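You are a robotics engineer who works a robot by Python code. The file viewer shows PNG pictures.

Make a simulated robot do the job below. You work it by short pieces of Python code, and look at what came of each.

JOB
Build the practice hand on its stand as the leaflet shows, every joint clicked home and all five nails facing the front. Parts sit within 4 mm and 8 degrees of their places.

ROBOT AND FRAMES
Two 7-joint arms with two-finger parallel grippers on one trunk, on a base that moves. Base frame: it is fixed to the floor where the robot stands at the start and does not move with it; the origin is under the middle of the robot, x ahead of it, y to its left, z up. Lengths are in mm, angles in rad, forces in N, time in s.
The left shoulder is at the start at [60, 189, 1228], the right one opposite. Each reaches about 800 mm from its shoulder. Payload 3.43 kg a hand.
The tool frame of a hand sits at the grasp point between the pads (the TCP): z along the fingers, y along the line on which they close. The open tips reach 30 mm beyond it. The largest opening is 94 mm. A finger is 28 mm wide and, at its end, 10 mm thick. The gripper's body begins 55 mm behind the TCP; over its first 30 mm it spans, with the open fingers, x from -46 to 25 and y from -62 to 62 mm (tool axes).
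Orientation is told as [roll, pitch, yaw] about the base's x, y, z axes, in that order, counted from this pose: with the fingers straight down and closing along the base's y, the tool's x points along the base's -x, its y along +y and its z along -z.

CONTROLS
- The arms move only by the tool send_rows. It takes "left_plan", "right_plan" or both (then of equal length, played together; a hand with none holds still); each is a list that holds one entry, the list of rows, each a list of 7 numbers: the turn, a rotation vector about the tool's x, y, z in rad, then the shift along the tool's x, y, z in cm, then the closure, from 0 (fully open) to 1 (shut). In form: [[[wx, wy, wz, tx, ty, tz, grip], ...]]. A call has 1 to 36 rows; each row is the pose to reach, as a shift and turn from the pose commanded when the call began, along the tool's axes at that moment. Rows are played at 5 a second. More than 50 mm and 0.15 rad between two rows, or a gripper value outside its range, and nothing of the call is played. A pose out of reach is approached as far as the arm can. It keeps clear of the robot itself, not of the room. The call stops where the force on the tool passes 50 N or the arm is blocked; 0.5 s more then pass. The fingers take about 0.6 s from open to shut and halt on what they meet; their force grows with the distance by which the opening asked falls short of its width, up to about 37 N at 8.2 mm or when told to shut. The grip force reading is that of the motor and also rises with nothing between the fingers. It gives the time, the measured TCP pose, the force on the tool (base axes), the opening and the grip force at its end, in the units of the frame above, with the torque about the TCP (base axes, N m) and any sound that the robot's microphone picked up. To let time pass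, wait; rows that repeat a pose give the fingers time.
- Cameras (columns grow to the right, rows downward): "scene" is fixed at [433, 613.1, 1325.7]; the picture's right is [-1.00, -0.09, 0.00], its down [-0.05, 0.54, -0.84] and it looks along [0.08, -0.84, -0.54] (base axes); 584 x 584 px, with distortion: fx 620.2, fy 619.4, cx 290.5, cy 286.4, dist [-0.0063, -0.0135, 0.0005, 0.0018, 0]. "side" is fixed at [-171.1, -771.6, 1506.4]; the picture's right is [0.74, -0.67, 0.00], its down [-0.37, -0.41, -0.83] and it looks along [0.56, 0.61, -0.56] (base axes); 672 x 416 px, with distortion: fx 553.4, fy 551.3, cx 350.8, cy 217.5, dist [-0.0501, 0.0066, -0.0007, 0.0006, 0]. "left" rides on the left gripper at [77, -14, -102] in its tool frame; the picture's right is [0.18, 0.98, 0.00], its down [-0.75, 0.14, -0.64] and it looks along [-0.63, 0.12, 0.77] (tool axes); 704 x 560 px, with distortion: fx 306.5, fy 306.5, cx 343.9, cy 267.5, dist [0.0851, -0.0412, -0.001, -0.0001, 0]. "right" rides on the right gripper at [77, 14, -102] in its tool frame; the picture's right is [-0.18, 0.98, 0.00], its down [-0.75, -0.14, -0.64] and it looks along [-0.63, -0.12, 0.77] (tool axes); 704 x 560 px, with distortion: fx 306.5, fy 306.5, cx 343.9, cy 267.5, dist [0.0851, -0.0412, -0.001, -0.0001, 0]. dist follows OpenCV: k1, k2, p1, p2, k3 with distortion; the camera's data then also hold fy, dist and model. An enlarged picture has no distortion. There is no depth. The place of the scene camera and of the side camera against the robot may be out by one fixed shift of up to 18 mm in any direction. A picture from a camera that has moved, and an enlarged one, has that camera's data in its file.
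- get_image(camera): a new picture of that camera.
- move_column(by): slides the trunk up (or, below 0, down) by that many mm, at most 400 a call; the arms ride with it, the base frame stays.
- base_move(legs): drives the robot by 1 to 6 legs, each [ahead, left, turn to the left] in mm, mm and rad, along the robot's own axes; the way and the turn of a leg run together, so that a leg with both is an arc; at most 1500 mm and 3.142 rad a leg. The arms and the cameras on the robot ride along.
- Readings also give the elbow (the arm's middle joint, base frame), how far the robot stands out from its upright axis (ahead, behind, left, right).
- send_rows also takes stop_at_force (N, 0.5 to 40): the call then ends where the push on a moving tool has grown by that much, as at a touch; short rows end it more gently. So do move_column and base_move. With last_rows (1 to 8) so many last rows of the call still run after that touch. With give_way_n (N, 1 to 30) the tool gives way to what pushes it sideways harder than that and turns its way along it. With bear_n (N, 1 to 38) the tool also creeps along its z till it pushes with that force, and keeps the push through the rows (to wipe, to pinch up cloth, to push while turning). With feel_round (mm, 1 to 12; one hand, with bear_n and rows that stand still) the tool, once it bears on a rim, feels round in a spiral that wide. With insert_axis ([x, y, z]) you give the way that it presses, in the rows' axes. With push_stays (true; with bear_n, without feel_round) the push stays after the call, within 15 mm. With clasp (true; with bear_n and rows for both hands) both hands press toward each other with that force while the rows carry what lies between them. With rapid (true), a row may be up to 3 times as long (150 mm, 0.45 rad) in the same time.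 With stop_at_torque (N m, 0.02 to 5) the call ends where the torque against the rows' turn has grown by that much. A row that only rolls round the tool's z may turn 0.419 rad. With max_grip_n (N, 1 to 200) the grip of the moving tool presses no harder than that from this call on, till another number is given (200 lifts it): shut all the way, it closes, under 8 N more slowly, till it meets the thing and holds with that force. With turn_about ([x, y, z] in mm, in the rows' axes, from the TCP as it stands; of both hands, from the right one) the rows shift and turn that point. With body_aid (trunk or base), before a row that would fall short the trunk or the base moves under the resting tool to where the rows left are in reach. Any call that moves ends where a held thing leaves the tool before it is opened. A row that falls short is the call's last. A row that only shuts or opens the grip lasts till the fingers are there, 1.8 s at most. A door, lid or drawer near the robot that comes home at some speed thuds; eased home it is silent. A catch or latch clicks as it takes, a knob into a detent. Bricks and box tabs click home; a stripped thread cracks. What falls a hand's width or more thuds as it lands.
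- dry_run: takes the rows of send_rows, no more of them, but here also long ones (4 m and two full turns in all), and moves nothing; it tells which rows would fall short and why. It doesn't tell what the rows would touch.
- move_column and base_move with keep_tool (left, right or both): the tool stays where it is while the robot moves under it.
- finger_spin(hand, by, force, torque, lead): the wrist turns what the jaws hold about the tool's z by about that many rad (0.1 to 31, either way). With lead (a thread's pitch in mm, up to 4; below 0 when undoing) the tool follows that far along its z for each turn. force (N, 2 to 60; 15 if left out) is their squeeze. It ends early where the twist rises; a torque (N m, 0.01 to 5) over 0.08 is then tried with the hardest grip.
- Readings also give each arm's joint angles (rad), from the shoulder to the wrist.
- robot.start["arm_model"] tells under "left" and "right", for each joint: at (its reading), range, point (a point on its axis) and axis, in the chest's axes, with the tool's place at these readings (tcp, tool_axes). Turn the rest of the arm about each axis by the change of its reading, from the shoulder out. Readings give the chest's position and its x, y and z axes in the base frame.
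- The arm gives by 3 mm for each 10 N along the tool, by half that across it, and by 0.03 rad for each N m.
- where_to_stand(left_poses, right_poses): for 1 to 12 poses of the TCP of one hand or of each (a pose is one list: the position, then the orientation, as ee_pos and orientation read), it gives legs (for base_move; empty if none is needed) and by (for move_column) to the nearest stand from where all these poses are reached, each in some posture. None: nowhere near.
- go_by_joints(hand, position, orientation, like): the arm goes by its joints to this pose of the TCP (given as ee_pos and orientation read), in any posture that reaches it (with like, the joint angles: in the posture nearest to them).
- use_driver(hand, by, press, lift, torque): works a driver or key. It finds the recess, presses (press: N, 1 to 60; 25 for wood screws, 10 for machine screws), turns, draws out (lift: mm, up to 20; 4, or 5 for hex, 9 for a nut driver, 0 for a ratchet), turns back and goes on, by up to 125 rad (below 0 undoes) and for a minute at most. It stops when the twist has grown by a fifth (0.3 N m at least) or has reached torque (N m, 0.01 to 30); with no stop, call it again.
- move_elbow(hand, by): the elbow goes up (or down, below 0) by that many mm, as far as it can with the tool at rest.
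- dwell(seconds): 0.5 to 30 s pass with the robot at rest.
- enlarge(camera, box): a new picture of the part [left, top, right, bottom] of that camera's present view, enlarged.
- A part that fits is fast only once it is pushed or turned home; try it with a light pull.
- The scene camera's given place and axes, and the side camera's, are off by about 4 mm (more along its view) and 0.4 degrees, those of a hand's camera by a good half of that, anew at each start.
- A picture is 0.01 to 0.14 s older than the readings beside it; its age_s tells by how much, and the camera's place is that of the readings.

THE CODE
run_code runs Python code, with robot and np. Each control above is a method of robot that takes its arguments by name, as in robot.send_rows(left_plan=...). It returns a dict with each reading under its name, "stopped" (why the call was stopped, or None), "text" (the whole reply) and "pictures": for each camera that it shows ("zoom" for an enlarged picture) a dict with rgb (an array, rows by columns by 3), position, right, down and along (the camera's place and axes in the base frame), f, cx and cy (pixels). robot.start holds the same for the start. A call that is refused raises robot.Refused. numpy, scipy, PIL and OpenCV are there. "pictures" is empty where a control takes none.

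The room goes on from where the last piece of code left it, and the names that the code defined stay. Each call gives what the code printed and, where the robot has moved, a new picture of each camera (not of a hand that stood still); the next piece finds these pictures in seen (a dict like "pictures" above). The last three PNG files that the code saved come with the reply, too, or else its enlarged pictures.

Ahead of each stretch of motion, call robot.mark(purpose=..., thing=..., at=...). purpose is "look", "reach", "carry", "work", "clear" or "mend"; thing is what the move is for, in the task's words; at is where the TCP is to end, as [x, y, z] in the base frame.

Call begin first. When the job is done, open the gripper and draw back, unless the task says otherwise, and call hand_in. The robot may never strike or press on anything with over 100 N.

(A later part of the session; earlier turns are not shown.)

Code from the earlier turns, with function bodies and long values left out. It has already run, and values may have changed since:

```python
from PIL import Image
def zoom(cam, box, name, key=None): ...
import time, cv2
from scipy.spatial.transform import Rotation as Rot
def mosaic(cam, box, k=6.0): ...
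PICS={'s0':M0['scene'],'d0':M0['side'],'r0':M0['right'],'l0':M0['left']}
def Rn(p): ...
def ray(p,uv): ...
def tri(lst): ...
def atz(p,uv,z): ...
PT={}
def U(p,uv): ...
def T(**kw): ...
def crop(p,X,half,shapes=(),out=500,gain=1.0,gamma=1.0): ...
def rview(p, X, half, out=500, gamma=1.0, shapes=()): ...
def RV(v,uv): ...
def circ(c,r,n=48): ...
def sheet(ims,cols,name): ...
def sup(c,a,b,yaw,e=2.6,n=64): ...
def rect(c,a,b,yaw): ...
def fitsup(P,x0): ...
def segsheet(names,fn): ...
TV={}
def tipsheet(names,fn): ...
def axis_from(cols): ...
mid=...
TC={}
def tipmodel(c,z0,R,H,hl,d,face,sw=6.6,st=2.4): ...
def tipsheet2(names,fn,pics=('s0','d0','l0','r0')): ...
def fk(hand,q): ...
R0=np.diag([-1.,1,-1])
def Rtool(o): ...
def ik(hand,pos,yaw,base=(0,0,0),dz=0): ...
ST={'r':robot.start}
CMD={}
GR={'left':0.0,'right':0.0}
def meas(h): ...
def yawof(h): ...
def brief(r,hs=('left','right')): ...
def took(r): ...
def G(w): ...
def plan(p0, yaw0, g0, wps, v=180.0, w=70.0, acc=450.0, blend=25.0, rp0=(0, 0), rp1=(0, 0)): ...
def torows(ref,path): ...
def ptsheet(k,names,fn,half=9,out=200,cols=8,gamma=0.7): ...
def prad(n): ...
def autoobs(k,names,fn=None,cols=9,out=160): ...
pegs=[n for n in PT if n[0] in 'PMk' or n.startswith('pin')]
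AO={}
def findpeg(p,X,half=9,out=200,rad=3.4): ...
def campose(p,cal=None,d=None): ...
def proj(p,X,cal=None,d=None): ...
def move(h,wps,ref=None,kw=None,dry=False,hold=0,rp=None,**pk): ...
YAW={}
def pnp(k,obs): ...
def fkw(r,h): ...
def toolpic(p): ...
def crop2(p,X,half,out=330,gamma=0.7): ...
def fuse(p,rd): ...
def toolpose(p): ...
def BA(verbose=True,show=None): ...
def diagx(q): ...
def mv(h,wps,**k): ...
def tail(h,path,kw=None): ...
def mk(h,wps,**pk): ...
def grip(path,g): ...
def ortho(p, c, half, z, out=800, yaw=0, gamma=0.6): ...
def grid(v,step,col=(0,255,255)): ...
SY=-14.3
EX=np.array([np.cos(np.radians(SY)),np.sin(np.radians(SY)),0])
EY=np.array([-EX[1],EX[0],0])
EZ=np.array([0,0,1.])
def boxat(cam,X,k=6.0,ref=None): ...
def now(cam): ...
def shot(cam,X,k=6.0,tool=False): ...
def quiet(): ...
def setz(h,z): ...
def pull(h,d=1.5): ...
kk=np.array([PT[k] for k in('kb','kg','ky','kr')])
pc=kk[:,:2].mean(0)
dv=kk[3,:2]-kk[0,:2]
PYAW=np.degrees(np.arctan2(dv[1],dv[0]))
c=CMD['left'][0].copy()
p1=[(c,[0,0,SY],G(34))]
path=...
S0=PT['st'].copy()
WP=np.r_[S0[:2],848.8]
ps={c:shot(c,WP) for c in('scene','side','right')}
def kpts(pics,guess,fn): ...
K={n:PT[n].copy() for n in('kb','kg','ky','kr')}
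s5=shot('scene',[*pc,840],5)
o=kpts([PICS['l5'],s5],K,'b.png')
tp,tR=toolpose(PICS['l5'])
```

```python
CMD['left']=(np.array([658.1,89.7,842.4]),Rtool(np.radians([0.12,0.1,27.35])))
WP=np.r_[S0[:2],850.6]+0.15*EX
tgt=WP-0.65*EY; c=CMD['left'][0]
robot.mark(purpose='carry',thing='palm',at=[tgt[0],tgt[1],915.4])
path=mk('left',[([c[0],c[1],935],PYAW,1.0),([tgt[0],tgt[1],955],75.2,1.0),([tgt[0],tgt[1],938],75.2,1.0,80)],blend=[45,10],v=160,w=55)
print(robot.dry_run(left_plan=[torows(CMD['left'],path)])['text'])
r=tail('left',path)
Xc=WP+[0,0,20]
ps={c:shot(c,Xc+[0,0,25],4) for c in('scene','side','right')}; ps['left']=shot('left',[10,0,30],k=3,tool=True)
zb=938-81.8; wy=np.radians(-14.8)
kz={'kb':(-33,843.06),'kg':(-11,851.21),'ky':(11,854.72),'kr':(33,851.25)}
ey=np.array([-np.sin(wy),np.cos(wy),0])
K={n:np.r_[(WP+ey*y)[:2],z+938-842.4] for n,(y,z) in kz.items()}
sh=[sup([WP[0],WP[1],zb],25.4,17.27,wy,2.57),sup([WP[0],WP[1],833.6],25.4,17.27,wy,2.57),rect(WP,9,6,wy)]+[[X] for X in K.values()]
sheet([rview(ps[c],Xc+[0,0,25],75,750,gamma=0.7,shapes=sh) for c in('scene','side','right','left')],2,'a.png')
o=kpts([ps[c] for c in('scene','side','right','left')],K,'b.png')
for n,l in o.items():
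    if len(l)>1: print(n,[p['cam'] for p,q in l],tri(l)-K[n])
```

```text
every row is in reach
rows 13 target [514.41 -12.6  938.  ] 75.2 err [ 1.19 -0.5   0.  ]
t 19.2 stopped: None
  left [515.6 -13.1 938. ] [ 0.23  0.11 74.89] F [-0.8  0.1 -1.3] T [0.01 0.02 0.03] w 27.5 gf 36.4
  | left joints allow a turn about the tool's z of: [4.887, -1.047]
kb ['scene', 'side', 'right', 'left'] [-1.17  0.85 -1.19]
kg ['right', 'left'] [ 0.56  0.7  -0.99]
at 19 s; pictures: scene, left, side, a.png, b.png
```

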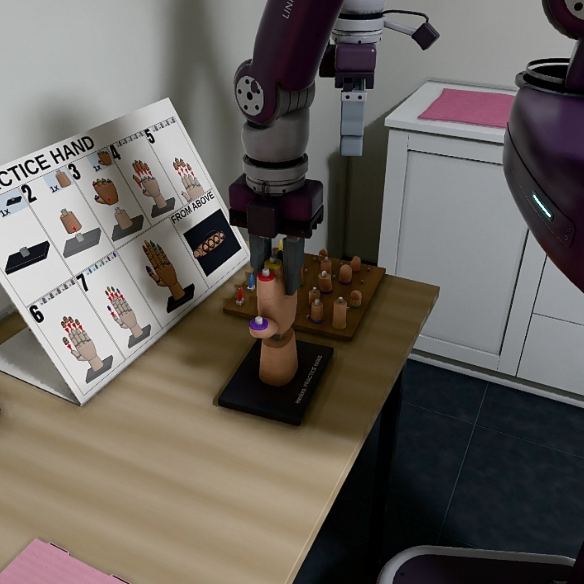

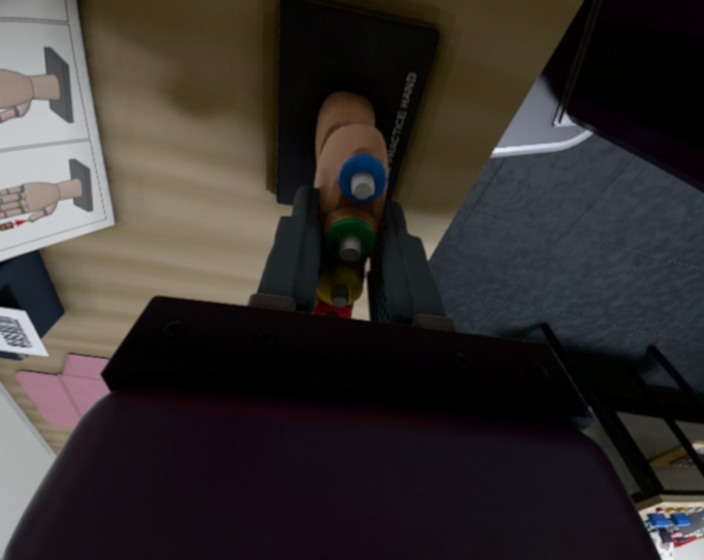

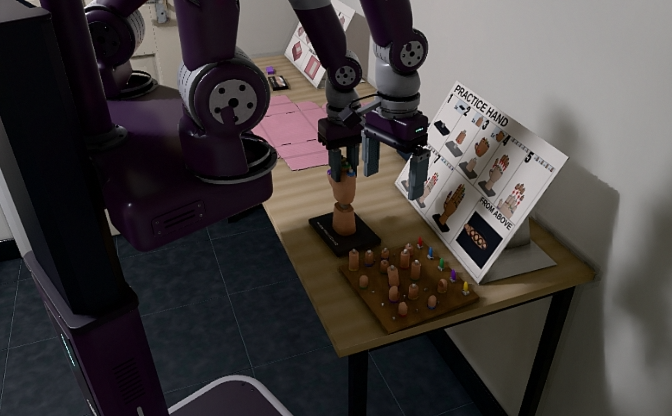

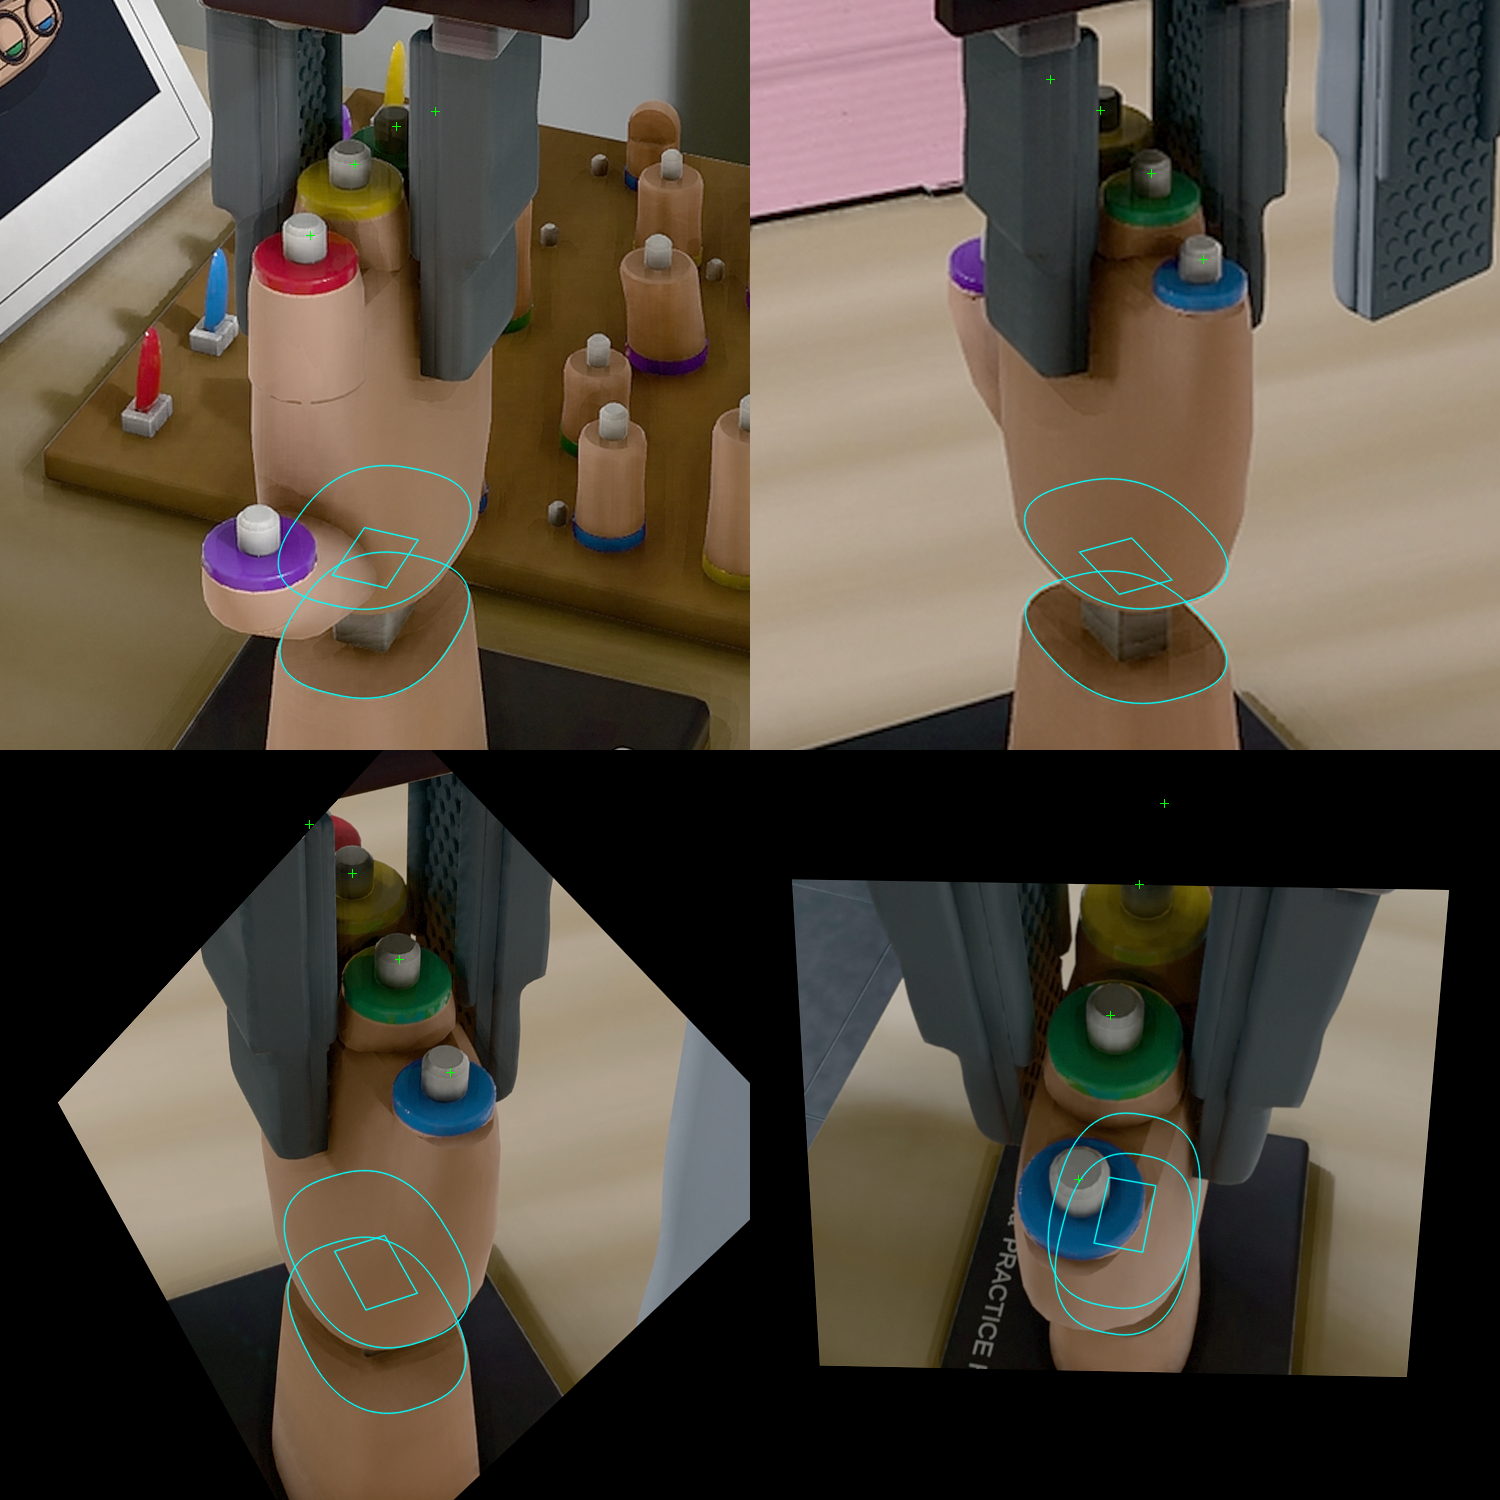

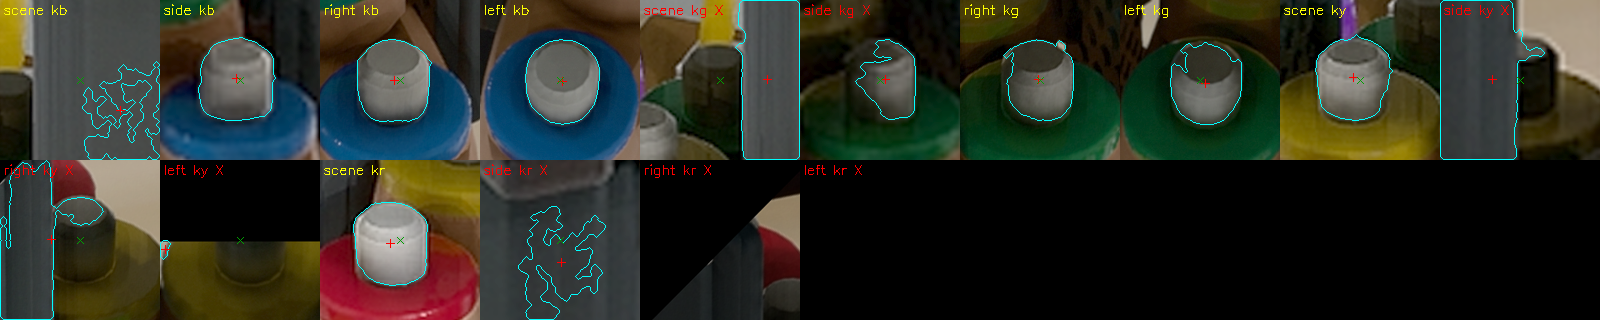

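```python
c=CMD['left'][0]-0.55*EX-0.7*EY
robot.mark(purpose='work',thing='palm',at=[c[0],c[1],915.4])
path=mk('left',[(c+[0,0,-2],75.9,1.0,25),(c+[0,0,-31],75.9,1.0,25)],blend=2)
r=tail('left',path,dict(stop_at_force=22))
```

```text
rows 7 target [513.7  -13.14 907.  ] 75.9 err [ 0.7  -0.56  9.4 ]
t 21.4 stopped: stopped in row 7 (left hand): the force on the tool changed by as much as was asked; the commanded pose now lies on the row's line, as far along as the tool got
  left [514.4 -13.7 916.4] [-0.57  0.17 75.63] F [1.9 0.8 0.1] T [-0.03 -0.03  0.02] w 27.5 gf 36.5
  | left joints allow a turn about the tool's z of: [4.887, -1.047] | heard: snap | stopped in row 7 (left hand): the force on the tool changed by as much as was asked; the commanded pose now lies on the row's line, as far along as the tool got
at 21 s; pictures: scene, left, side
```

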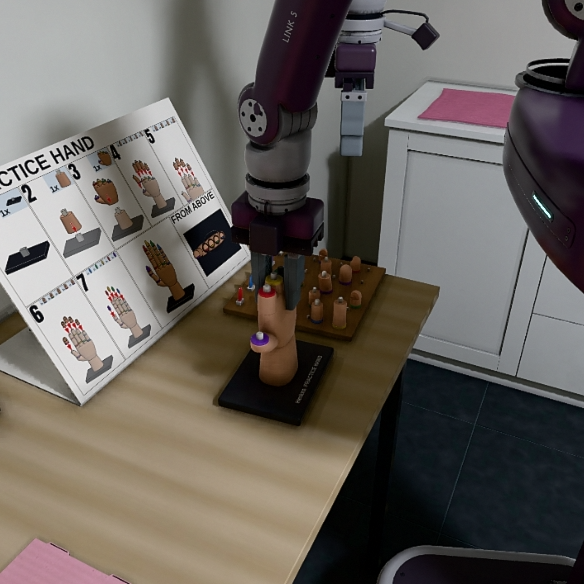

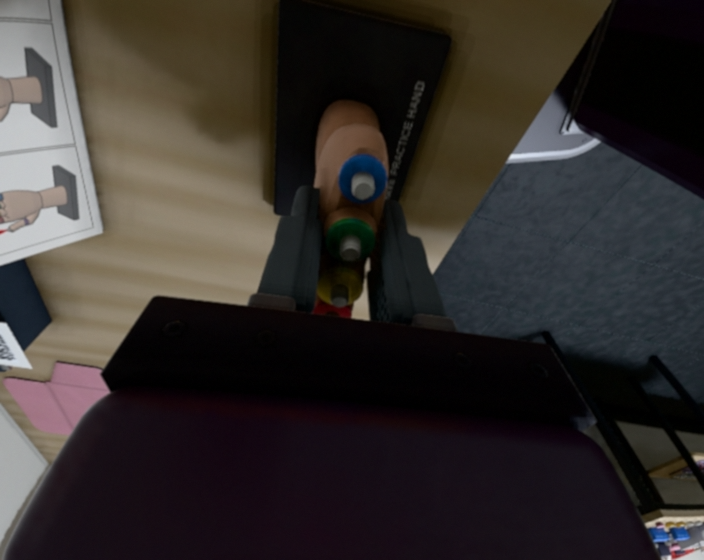

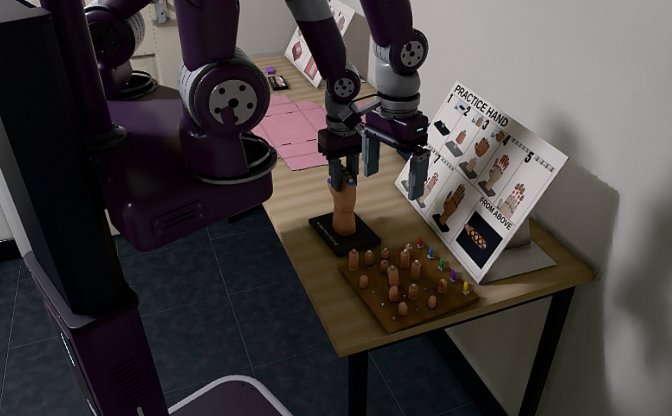

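```python
setz('left',915.6)
robot.mark(purpose='work',thing='palm',at=list(CMD['left'][0]+[0,0,2]))
r=pull('left',2.0)
def atx(p,uv,x):
    C,d=ray(p,uv); return C+d*(x-C[0])/d[0]
tpk=toolpic(PICS['l2'])
for uv in [(466,448),(424,437),(345,437),(322,470),(280,605),(205,610),(150,765),(15,1060),(455,640),(465,665),(1035,546),(1135,562),(1160,605),(1205,748),(1283,780),(1340,940),(1045,740),(1033,770)]:
    print(uv,atx(tpk,uv,13.75),atx(tpk,uv,12))
pz=shot('side',meas('right')[0]+[0,0,0],6); pz2=shot('scene',meas('right')[0],6)
tp,tR=toolpose(PICS['r2'])
def fbox(tp,tR,w,x0,x1,t0,t1,z0,z1):
    o=[]
    for s in(-1,1):
        for y in(t0,t1): o.append([tp+tR@np.array([x,s*(w/2+y),z]) for x,z in[(x0,z0),(x1,z0),(x1,z1),(x0,z1),(x0,z0)]])
    return o
sh=fbox(tp,tR,94,-14,14,0,10,30,8)+fbox(tp,tR,94,-14,14,0,16,8,-45)
sheet([rview(pz,tp,65,800,gamma=0.7,shapes=sh),rview(pz2,tp,65,800,gamma=0.7,shapes=sh)],2,'a.png')
```

```text
rows 3 target [513.7  -13.14 917.6 ] 75.9 err [ 0.8  -0.56 -1.1 ]
t 22.1 stopped: None
  left [514.5 -13.7 916.5] [-0.46  0.29 75.63] F [ 2.3  0.7 -6.8] T [-0.03 -0.25  0.05] w 27.5 gf 36.9
  | left joints allow a turn about the tool's z of: [4.887, -1.047]
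(466, 448) [ 13.75 -23.01  30.15] [ 12.   -23.21  33.75]
(424, 437) [ 13.75 -26.36  30.81] [ 12.   -26.65  34.43]
(345, 437) [ 13.75 -32.14  28.54] [ 12.   -32.59  32.1 ]
(322, 470) [ 13.75 -32.93  22.58] [ 12.   -33.4   25.98]
(280, 605) [ 13.75 -32.5    2.82] [ 12.   -32.95   5.69]
(205, 610) [ 13.75 -36.95   0.76] [ 12.   -37.52   3.58]
(150, 765) [ 13.75 -36.43 -16.75] [ 12.   -36.99 -14.4 ]
(15, 1060) [ 13.75 -37.03 -41.41] [ 12.   -37.61 -39.72]
(455, 640) [ 13.75 -20.83   1.91] [ 12.   -20.98   4.76]
(465, 665) [ 13.75 -19.87  -0.95] [ 12.   -19.99   1.82]
(1035, 546) [13.75 23.06 29.93] [12.   24.09 33.52]
(1135, 562) [13.75 31.53 30.1 ] [12.   32.79 33.7 ]
(1160, 605) [13.75 32.36 23.42] [12.   33.64 26.84]
(1205, 748) [13.75 31.75  3.28] [12.   33.02  6.16]
(1283, 780) [13.75 36.89  0.71] [12.   38.29  3.52]
(1340, 940) [ 13.75  36.28 -16.72] [ 12.    37.66 -14.37]
(1045, 740) [13.75 19.75  1.03] [12.   20.69  3.86]
(1033, 770) [13.75 18.35 -2.93] [12.   19.25 -0.21]
at 22 s; pictures: scene, side, a.png
```

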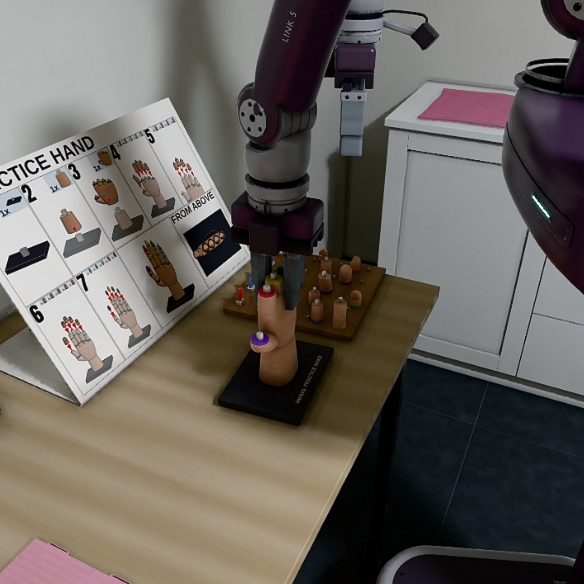

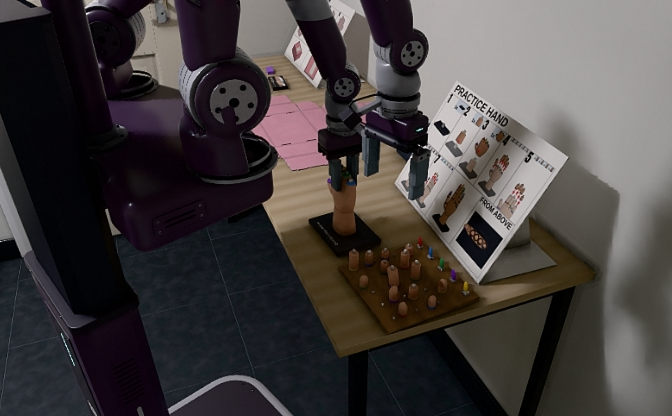

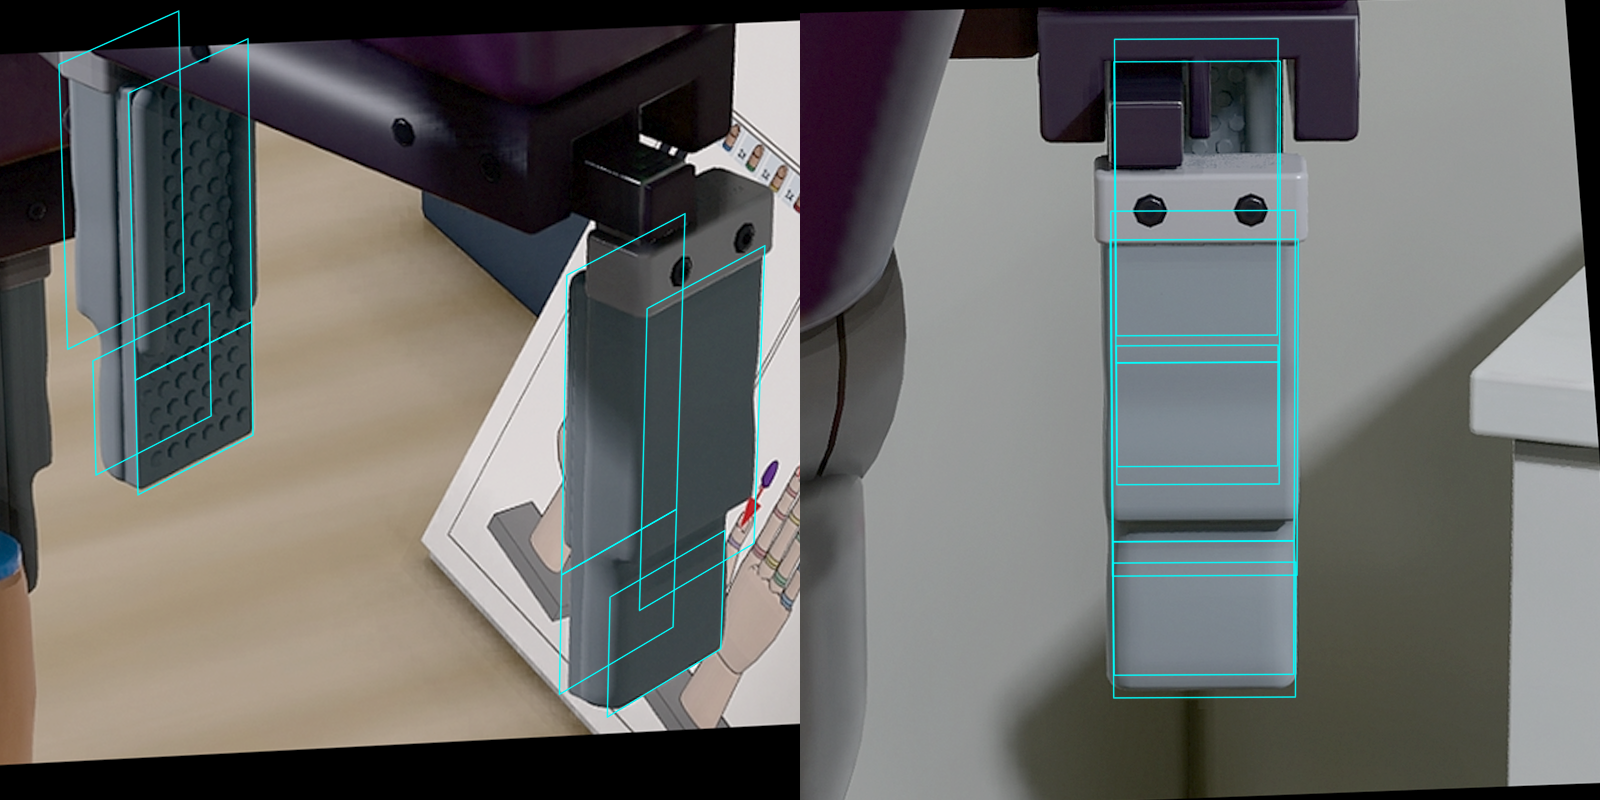

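```python
for n,m in mid.items(): TC[n],e=axis_from([(TV[n][i],u) for i,u in m.items()])
ZB=np.mean([PT[n][2] for n in PT if n.startswith('pin')])-3.1; print('ZB',ZB,TC)
HT=dict(Py=41,Pg=38,Pr=36,Pb=29,Pp=34,My=26,Mg=24,Mr=22,Mb=18,Tr=27,Ty=27.5,Tg=27,Tb=25,Tp=31)
RD=dict(Py=10.2,Pg=9.7,Pr=9.7,Pb=8.8,Pp=10.8,My=9.4,Mg=8.9,Mr=9.1,Mb=8.1,Tr=8.4,Ty=8.8,Tg=8.4,Tb=7.6,Tp=10)
XY={n:PT[n][:2].copy() for n in HT if n[0]!='T'}; XY.update({n:TC[n].copy() for n in TC})
print({n:round(PT[n][2]-ZB-HT[n],2) for n in HT if n[0]!='T'})
PpB=(PT['pinF']+PT['pinC']-PT['pinB'])[:2]; print('Pp base',PpB,'top',PT['Pp'],np.degrees(np.arctan2(*(PT['Pp'][:2]-PpB)[::-1])))
NT={'Nr':T(s0=(1032,384),d0=(804,456),r0=(801,957))[0],'Nb':T(s0=(1094,310),d0=(867,518),r0=(641,946))[0],'Ng':T(s0=(1153,240),d0=(934,583),r0=(481,935))[0],'Np':T(s0=(1209,174),d0=(1003,651),r0=(320,925))[0],'Ny':T(s0=(1260,113),d0=(1076,723),r0=(155,914))[0]}
print(NT)
def obstacles(gone):
    o=[]
    for n in HT:
        if n in gone: continue
        o.append((n,XY[n],RD[n],HT[n]))
        if n=='Pp': o.append((n,PpB,RD[n],20))
        if n[0]!='T': o.append((n,XY[n],3.4,HT[n]+8))
    for n in PT:
        if n.startswith('pin'): o.append((n,PT[n][:2],2.4,6.5))
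    o.append(('pinJ',(PT['pinH']+PT['pinD']-PT['pinC']*0-PT['pinD']+PT['pinE']-PT['pinI'])[:2],2.4,6.5))
    for n in NT: o.append((n,NT[n][:2],6.5,28))
    return o
def clear(c,yaw,tipz,w,obs):
    ux=np.array([np.cos(np.radians(yaw)),np.sin(np.radians(yaw))]); uy=np.array([-ux[1],ux[0]]); best=(99,'')
    for n,xy,rad,h in obs:
        if h<tipz-2: continue
        th=10.6 if h<tipz+25 else 15.3
        d=xy-c; a=abs(d@ux)-14.3; b=abs(d@uy)-(w/2+th); dist=np.hypot(max(a,0),max(b,0))+min(max(a,b),0)-rad
        if dist<best[0]: best=(dist,n)
    return best
order=['Pp','Pr','Py','Pg','Pb','Mr','My','Mg','Mb','Tp','Tr','Ty','Tg','Tb']
TZ=dict(Pp=17,Pr=18,Py=22,Pg=20,Pb=12,Mr=8,My=10,Mg=9,Mb=6,Tp=8,Tr=8,Ty=8,Tg=8,Tb=8)
gone=[]
for n in order:
    gone.append(n); obs=obstacles(gone); c=XY[n] if n!='Pp' else XY[n]*0.75+PpB*0.25
    print(n,' '.join('%d:%.0f'%(y,clear(c,y,TZ[n],2*RD[n]+9,obs)[0]) for y in range(-14,166,10)), clear(c,75.7,TZ[n],2*RD[n]+9,obs))
```

```text
ZB 770.5388080476187 {'Tr': array([ 415.75, -285.68]), 'Ty': array([ 519.36, -292.98]), 'Tg': array([ 414.79, -181.65]), 'Tb': array([ 470.39, -308.38]), 'Tp': array([ 431.62, -248.06])}
{'Py': np.float64(4.13), 'Pg': np.float64(4.07), 'Pr': np.float64(3.83), 'Pb': np.float64(3.92), 'Pp': np.float64(4.05), 'My': np.float64(3.94), 'Mg': np.float64(4.08), 'Mr': np.float64(3.72), 'Mb': np.float64(3.99)}
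Pp base [ 461.79 -219.33] top [ 464.61 -208.71  808.59] 75.11987084459388
{'Nr': array([ 589.35, -170.21,  800.9 ]), 'Nb': array([ 578.31, -209.71,  800.68]), 'Ng': array([ 567.11, -249.16,  800.75]), 'Np': array([ 555.65, -288.3 ,  801.18]), 'Ny': array([ 544.47, -327.6 ,  801.22])}
Pp -14:3 -4:1 6:-1 16:0 26:4 36:8 46:11 56:12 66:13 76:12 86:10 96:9 106:7 116:2 126:-1 136:-0 146:2 156:3 (np.float64(11.998800498484922), 'Pg')
Pr -14:6 -4:6 6:3 16:3 26:5 36:7 46:8 56:10 66:11 76:7 86:5 96:5 106:7 116:7 126:4 136:3 146:4 156:5 (np.float64(7.500055212308569), 'Mr')
Py -14:12 -4:11 6:9 16:6 26:2 36:-2 46:-3 56:-1 66:1 76:1 86:-0 96:-2 106:-3 116:1 126:5 136:8 146:10 156:12 (np.float64(0.7579756305006846), 'Pb')
Pg -14:18 -4:20 6:24 16:28 26:26 36:24 46:24 56:26 66:26 76:22 86:19 96:18 106:18 116:20 126:22 136:21 146:19 156:18 (np.float64(22.103780733002168), 'My')
Pb -14:3 -4:5 6:6 16:6 26:5 36:3 46:3 56:5 66:7 76:8 86:8 96:6 106:4 116:5 126:7 136:8 146:4 156:2 (np.float64(7.905910824744113), 'Mb')
Mr -14:12 -4:9 6:6 16:2 26:0 36:2 46:3 56:0 66:0 76:2 86:-0 96:3 106:2 116:0 126:-0 136:3 146:7 156:10 (np.float64(1.7950192623396348), 'pinH')
My -14:6 -4:9 6:6 16:2 26:-1 36:-0 46:2 56:3 66:3 76:1 86:-1 96:-0 106:3 116:7 126:10 136:11 146:8 156:6 (np.float64(1.5330677432305748), 'Tp')
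Mg -14:9 -4:11 6:14 16:18 26:21 36:22 46:22 56:21 66:19 76:15 86:12 96:9 106:9 116:11 126:13 136:13 146:12 156:10 (np.float64(15.320029675829732), 'Mb')
Mb -14:4 -4:4 6:2 16:0 26:-2 36:-5 46:-6 56:-5 66:-4 76:-4 86:-5 96:-7 106:-4 116:-1 126:1 136:3 146:4 156:5 (np.float64(-4.446729830686531), 'pinH')
Tp -14:4 -4:3 6:1 16:-1 26:-4 36:-8 46:-7 56:-6 66:-6 76:-7 86:-7 96:-4 106:-2 116:-2 126:1 136:4 146:5 156:5 (np.float64(-6.581930946964873), 'pinF')
Tr -14:6 -4:6 6:5 16:2 26:-1 36:-2 46:-2 56:-5 66:-5 76:-4 86:-3 96:-3 106:-4 116:-6 126:-3 136:0 146:3 156:4 (np.float64(-3.7009909135741608), 'pinA')
Ty -14:10 -4:7 6:4 16:1 26:3 36:4 46:5 56:4 66:2 76:1 86:3 96:6 106:6 116:4 126:2 136:3 146:7 156:9 (np.float64(1.0003290892678884), 'pinG')
Tg -14:-8 -4:-6 6:-3 16:-2 26:-4 36:-3 46:0 56:2 66:2 76:1 86:-1 96:-3 106:-6 116:-9 126:-7 136:-7 146:-7 156:-7 (np.float64(0.7740520352889235), 'pinD')
Tb -14:-1 -4:-2 6:-2 16:-3 26:-4 36:-6 46:-8 56:-11 66:-10 76:-10 86:-10 96:-10 106:-10 116:-8 126:-6 136:-4 146:-3 156:-2 (np.float64(-9.871902110113018), 'pinI')
at 22 s; pictures: none, as the robot has not moved
```

```python
c=CMD['left'][0].copy()
robot.mark(purpose='clear',thing='palm',at=[355,390,1030])
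p1=[(c,[0,0,YAW['left']],G(44))]; GR['left']=G(44)
path=p1+mk('left',[([c[0],c[1],1005],75.9,G(50)),([355,390,1030],45,G(60))],blend=28,v=220)
print(robot.dry_run(left_plan=[torows(CMD['left'],path)])['text'])
r=tail('left',path)
# the palm's pegs, seen with nothing in the way
wy=np.radians(-14.8); ey=np.array([-np.sin(wy),np.cos(wy),0])
K={n:np.r_[(WP+ey*y)[:2],z+73.2] for n,(y,z) in kz.items()}; K['kp']=np.r_[(WP+ey*58)[:2],876.7]
PICS['s6']=shot('scene',WP+[5,15,55],5.5); PICS['d6']=shot('side',WP+[5,15,55],6); PICS['r6']=shot('right',WP+[5,15,55],4.5)
o=kpts([PICS[k] for k in('s6','d6','r6')],K,'b.png')
for n,l in o.items():
    if len(l)>1: X=tri(l); print(n,[p['cam'] for p,q in l],X,(X-WP)@np.array([EX,EY,EZ]).T)
sheet([rview(PICS[k],WP+[5,15,45],65,600,gamma=0.7) for k in('s6','d6','r6')],3,'a.png')
tp,tR=toolpose(PICS['r2']); e=np.degrees(Rot.from_matrix(tR@R0.T).as_euler('xyz')); print('right tool',tp,e)
CMD['right']=(tp.copy(),tR); YAW['right']=e[2]
gP=PpB+(XY['Pp']-PpB)*0.55
print(clear(gP,75.2,9,31,obstacles(['Pp'])))
robot.mark(purpose='reach',thing='purple thumb segment',at=[gP[0],gP[1],ZB+39])
path=mk('right',[([gP[0],gP[1],910],75.2,G(36)),([gP[0],gP[1],ZB+82],75.2,G(32))],v=180,w=75)
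print(robot.dry_run(right_plan=[torows(CMD['right'],path)])['text'])
r=tail('right',path)
```

```text
every row is in reach
rows 17 target [ 355.  390. 1030.] 45.0 err [ 1.3  3.4 -2. ]
t 27.0 stopped: None
  left [ 356.3  393.4 1028. ] [-0.11  0.06 44.69] F [ 0.  -0.2 -0.3] T [ 0.    0.01 -0.02] w 59.3 gf 0.1
  | left joints allow a turn about the tool's z of: [2.967, -2.967]
ky ['scene', 'side'] [517.74  -1.41 928.97] [ 0.47 11.02 78.37]
kr ['scene', 'side', 'right'] [523.16  20.53 925.03] [ 0.3  33.62 74.43]
right tool [ 435.   -224.69 1043.69] [0.02 0.1  0.1 ]
(np.float64(7.183621116465339), 'Pg')
every row is in reach
Traceback (most recent call last):
  File "code38", line 23, in <module>
    r=tail('right',path)
  File "code27", line 4, in tail
    rows=torows(CMD[h],path); r=took(robot.send_rows(**{h+'_plan':[rows]},**(kw or {})))
                                     ~~~~~~~~~~~~~~~^^^^^^^^^^^^^^^^^^^^^^^^^^^^^^^^^^^
Refused: row 3 steps farther than a row can; nothing moved
at 27 s; pictures: scene, left, side, b.png, a.png
```

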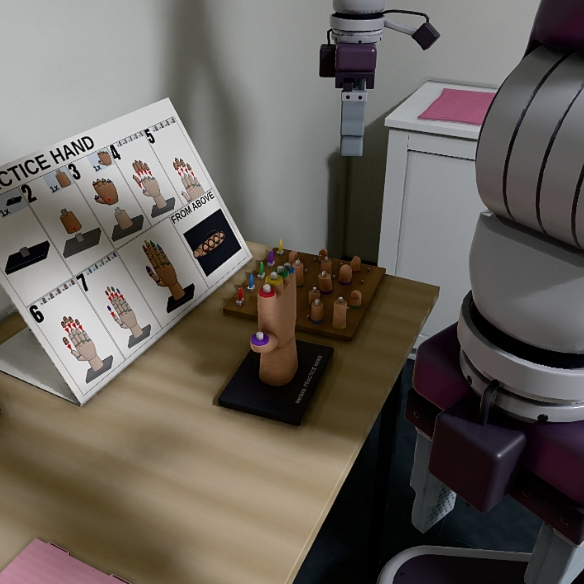

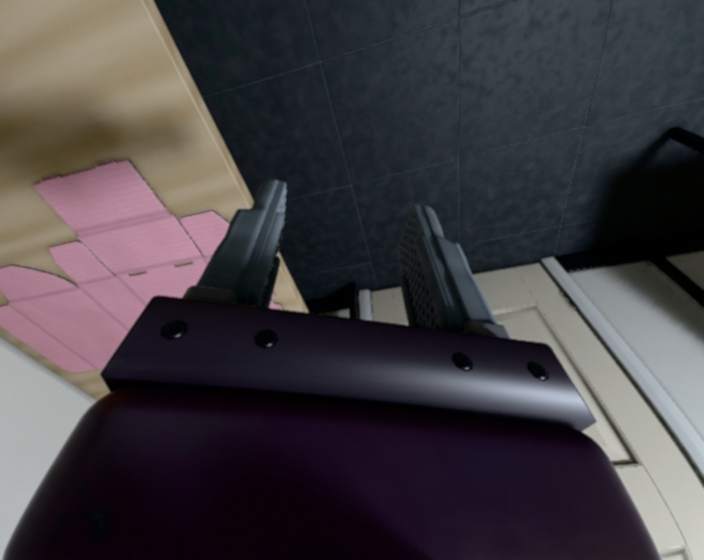

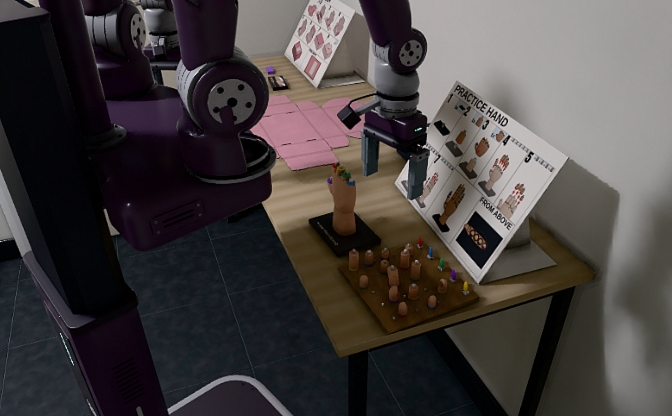

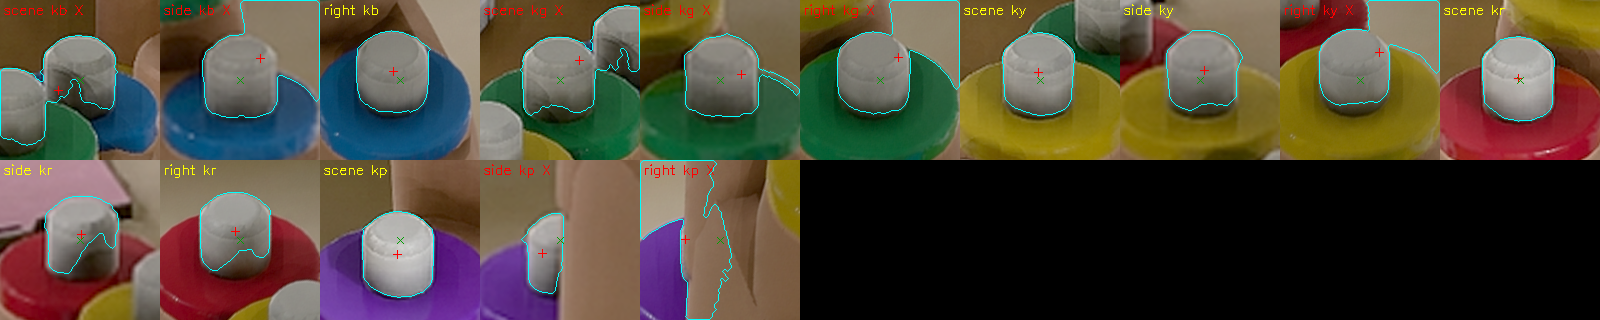

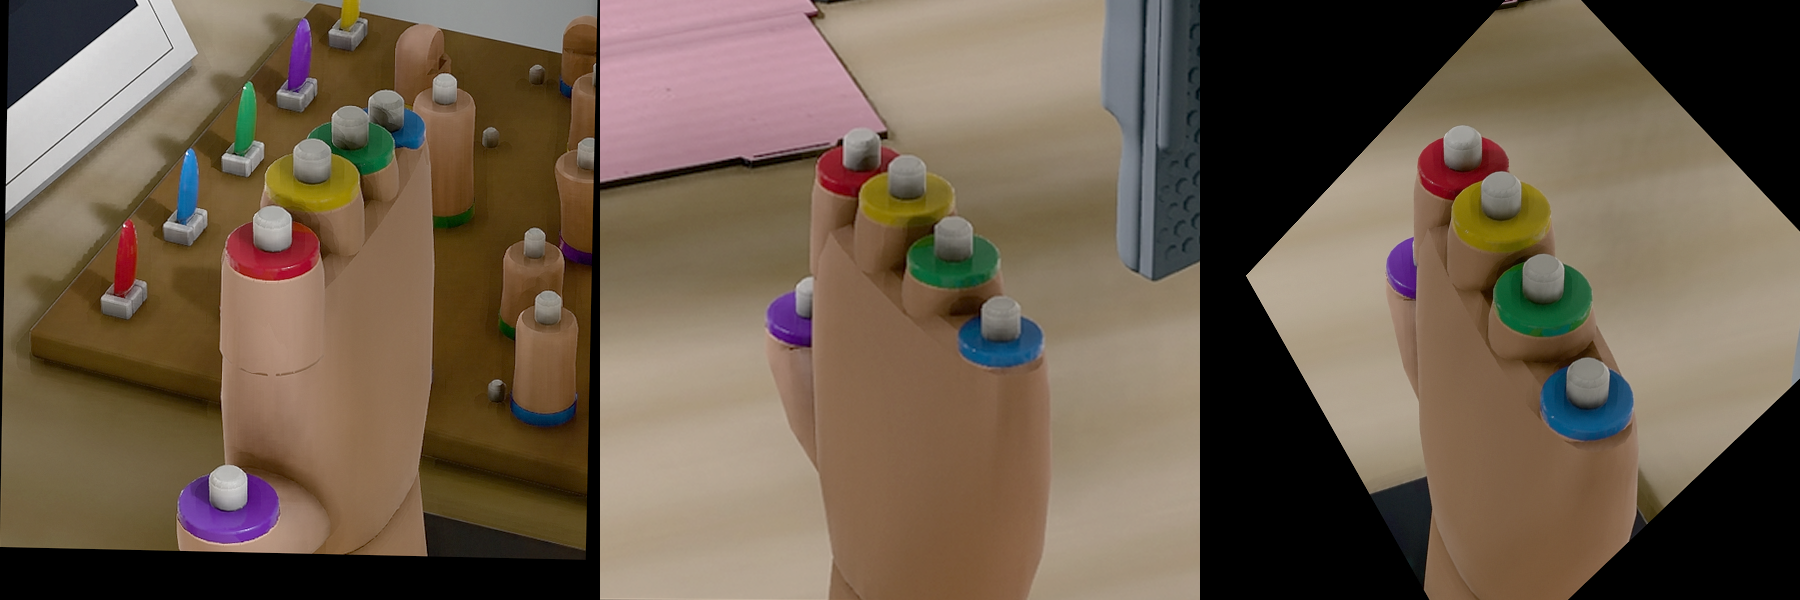

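```python
def vproj(v,X):
    q=proj(v['p'],np.asarray(X,float).reshape(-1,3)); q=np.c_[q,np.ones(len(q))]@np.linalg.inv(v['H']).T; return q[:,:2]/q[:,2:]
def resample(c,step=2.0,closed=True):
    c=np.vstack([c,c[:1]]) if closed else c; s=np.r_[0,np.cumsum(np.linalg.norm(np.diff(c,axis=0),axis=1))]; t=np.arange(0,s[-1],step)
    q=np.c_[np.interp(t,s,c[:,0]),np.interp(t,s,c[:,1])]; d=np.gradient(q,axis=0); d/=np.linalg.norm(d,axis=1)[:,None]+1e-9
    return q,np.c_[d[:,1],-d[:,0]]
def hullof(v,B,prof):
    q=vproj(v,np.vstack([circ([B[0],B[1],B[2]+z],r_,64) for r_,z in prof])); return cv2.convexHull(q.astype(np.float32))[:,0].astype(float)
def edgefit(v,pts,nrm,rng,cap=None):
    im=cv2.GaussianBlur(cv2.cvtColor(((v['im']/255.)**0.75).astype(np.float32),cv2.COLOR_RGB2Lab),(0,0),1.6)
    gx=cv2.Sobel(im,cv2.CV_32F,1,0)/8; gy=cv2.Sobel(im,cv2.CV_32F,0,1)/8
    def sc(S_):
        X=(pts[None,:,0]+S_[:,0:1]).astype(np.float32); Y=(pts[None,:,1]+S_[:,1:2]).astype(np.float32)
        g=cv2.remap(gx,X,Y,cv2.INTER_LINEAR)*nrm[None,:,0:1]+cv2.remap(gy,X,Y,cv2.INTER_LINEAR)*nrm[None,:,1:2]
        m=np.linalg.norm(g,axis=2); return (m/(m+(cap or 2.0))).mean(1)
    a=np.arange(-rng,rng+1,1.); S_=np.stack(np.meshgrid(a,a),-1).reshape(-1,2); s=sc(S_); b=S_[s.argmax()]
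    a=np.arange(-1,1.01,.2); S2=b+np.stack(np.meshgrid(a,a),-1).reshape(-1,2); s2=sc(S2); return S2[s2.argmax()],float(s2.max())
def pegprof(r_): return [(r_,0),(r_,5.8),(r_-0.3,7),(r_-1.1,8)]
def fitpeg(p,B,r_,rng=3.0,half=10,out=220,lab=''):
    B=np.asarray(B,float); v=rview(p,B+[0,0,4],half,out); k=out/2/half
    pts,nrm=resample(hullof(v,B,pegprof(r_))); s,q=edgefit(v,pts,nrm,int(rng*k))
    v['im']=((v['im']/255.)**0.7*255).astype(np.uint8)
    for a in (pts+s)[::3]: cv2.circle(v['im'],(int(a[0]*16),int(a[1]*16)),10,(0,255,255),-1,cv2.LINE_AA,4)
    v['off']=s/k; v['q']=q; v['uv']=RV(v,vproj(v,B)[0]+s)[1]
    cv2.putText(v['im'],'%s %s %.1f %.1f q%.2f'%(p['cam'][:2],lab,*v['off'],q),(3,14),0,0.45,(255,255,0),1); return v
KB={n:K[n]-[0,0,3.7] for n in K}; KB['kp']=KB['kp']+[0,0,-1]
vs={n:[fitpeg(PICS[k],KB[n],4.0,lab=n) for k in('s6','d6','r6')] for n in KB}
sheet([vs[n][i] for i in range(3) for n in KB],5,'a.png')
def stf(X): return (np.asarray(X)-np.r_[WP[:2],0])@np.array([EX,EY,EZ]).T
for n in KB:
    X=tri([(v['p'],v['uv']) for v in vs[n][:2]]); print(n,X,stf(X))
```

```text
kb [506.24 -43.74 912.62] [ -0.23 -32.85 912.62]
kg [511.93 -22.58 920.61] [  0.06 -10.93 920.61]
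ky [517.59  -1.4  924.59] [  0.32  10.98 924.59]
kr [523.26  19.74 920.83] [  0.58  32.87 920.83]
kp [529.67  44.03 870.72] [  0.8   57.99 870.72]
at 27 s; pictures: a.png
```

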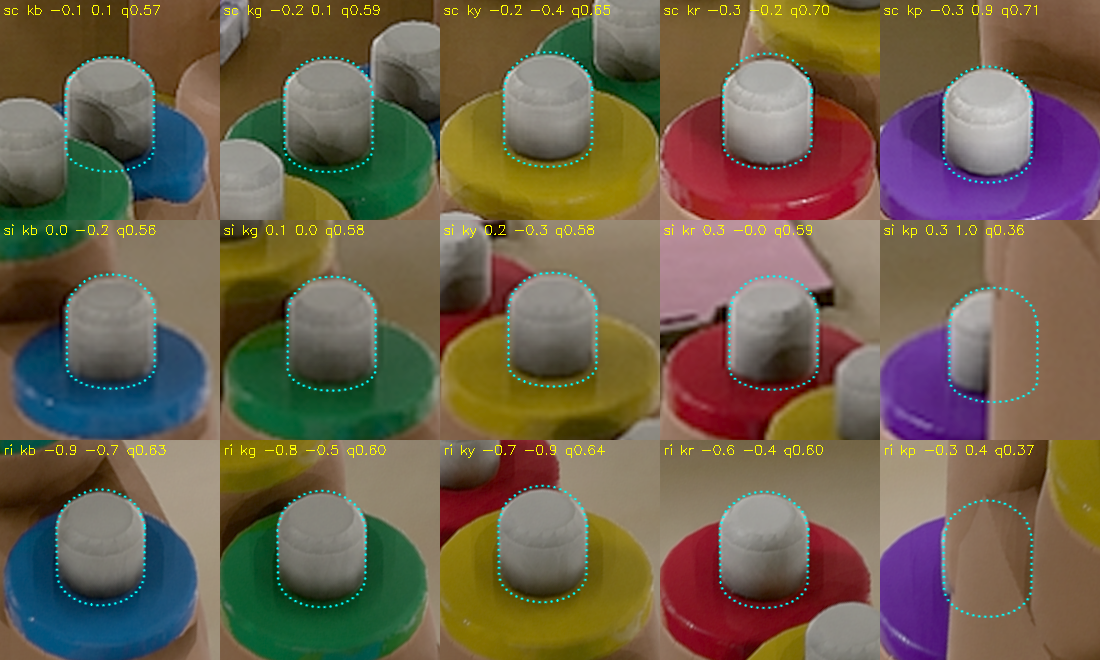

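```python
def pegprof(r_): return [(r_,0),(r_,5.2),(r_-0.3,6.3),(r_-1.1,7.2)]
for n in KB:
    l=[fitpeg(PICS[k],KB[n],4.0) for k in('s6','d6')]; KB[n]=tri([(v['p'],v['uv']) for v in l]); print(n,KB[n],stf(KB[n]))
def mk(h,wps,**pk):
    p0,R=CMD[h]; e=np.degrees(Rot.from_matrix(R@R0.T).as_euler('xyz')); pk.setdefault('w',70.); acc=pk.pop('acc',450.)
    for it in range(30):
        path=plan(p0,YAW[h],GR[h],wps,rp0=e[:2],acc=acc,**pk)
        ys=np.r_[YAW[h],[q[1][2] for q in path]]; ps_=np.array([p0]+[q[0] for q in path])
        if np.abs(np.diff(ys)).max()<8.45 and np.linalg.norm(np.diff(ps_,axis=0),axis=1).max()<49: return path
        pk['w']*=0.95
        if np.linalg.norm(np.diff(ps_,axis=0),axis=1).max()>=49: pk['v']=pk.get('v',180)*0.95
    raise Exception('no plan')
robot.mark(purpose='reach',thing='purple thumb segment',at=[gP[0],gP[1],ZB+39])
path=mk('right',[([gP[0],gP[1],885],75.2,G(34)),([gP[0],gP[1],ZB+82],75.2,G(32))],v=180,blend=16)
r=tail('right',path)
PICS['r7']=fuse(mosaic('right',[130,0,600,290]),ST['r']); print(PICS['r7']['diff'])
AO['r7'],ims=autoobs('r7',[n for n in pegs if n[0] in 'PM' or n.startswith('pin')],'a.png')
```

```text
kb [506.2  -43.86 913.29] [ -0.24 -32.97 913.29]
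kg [511.94 -22.57 921.21] [  0.07 -10.92 921.21]
ky [517.61  -1.34 925.21] [  0.32  11.05 925.21]
kr [523.29  19.87 921.21] [  0.59  33.   921.21]
kp [529.65  44.11 871.36] [  0.76  58.07 871.36]
rows 14 target [ 463.34 -213.49  852.54] 75.2 err [ 0.56 -0.41  0.66]
t 31.1 stopped: None
  right [ 463.9 -213.9  853.2] [ 0.06  0.11 75.23] F [0.  0.2 0.3] T [ 0.01 -0.02  0.  ] w 31.9 gf 0.1
  | right joints allow a turn about the tool's z of: [6.283, -4.189]
[ 1.48 -1.21  2.17 -2.3   2.69 -0.4 ]
at 31 s; pictures: scene, right, side, a.png
```

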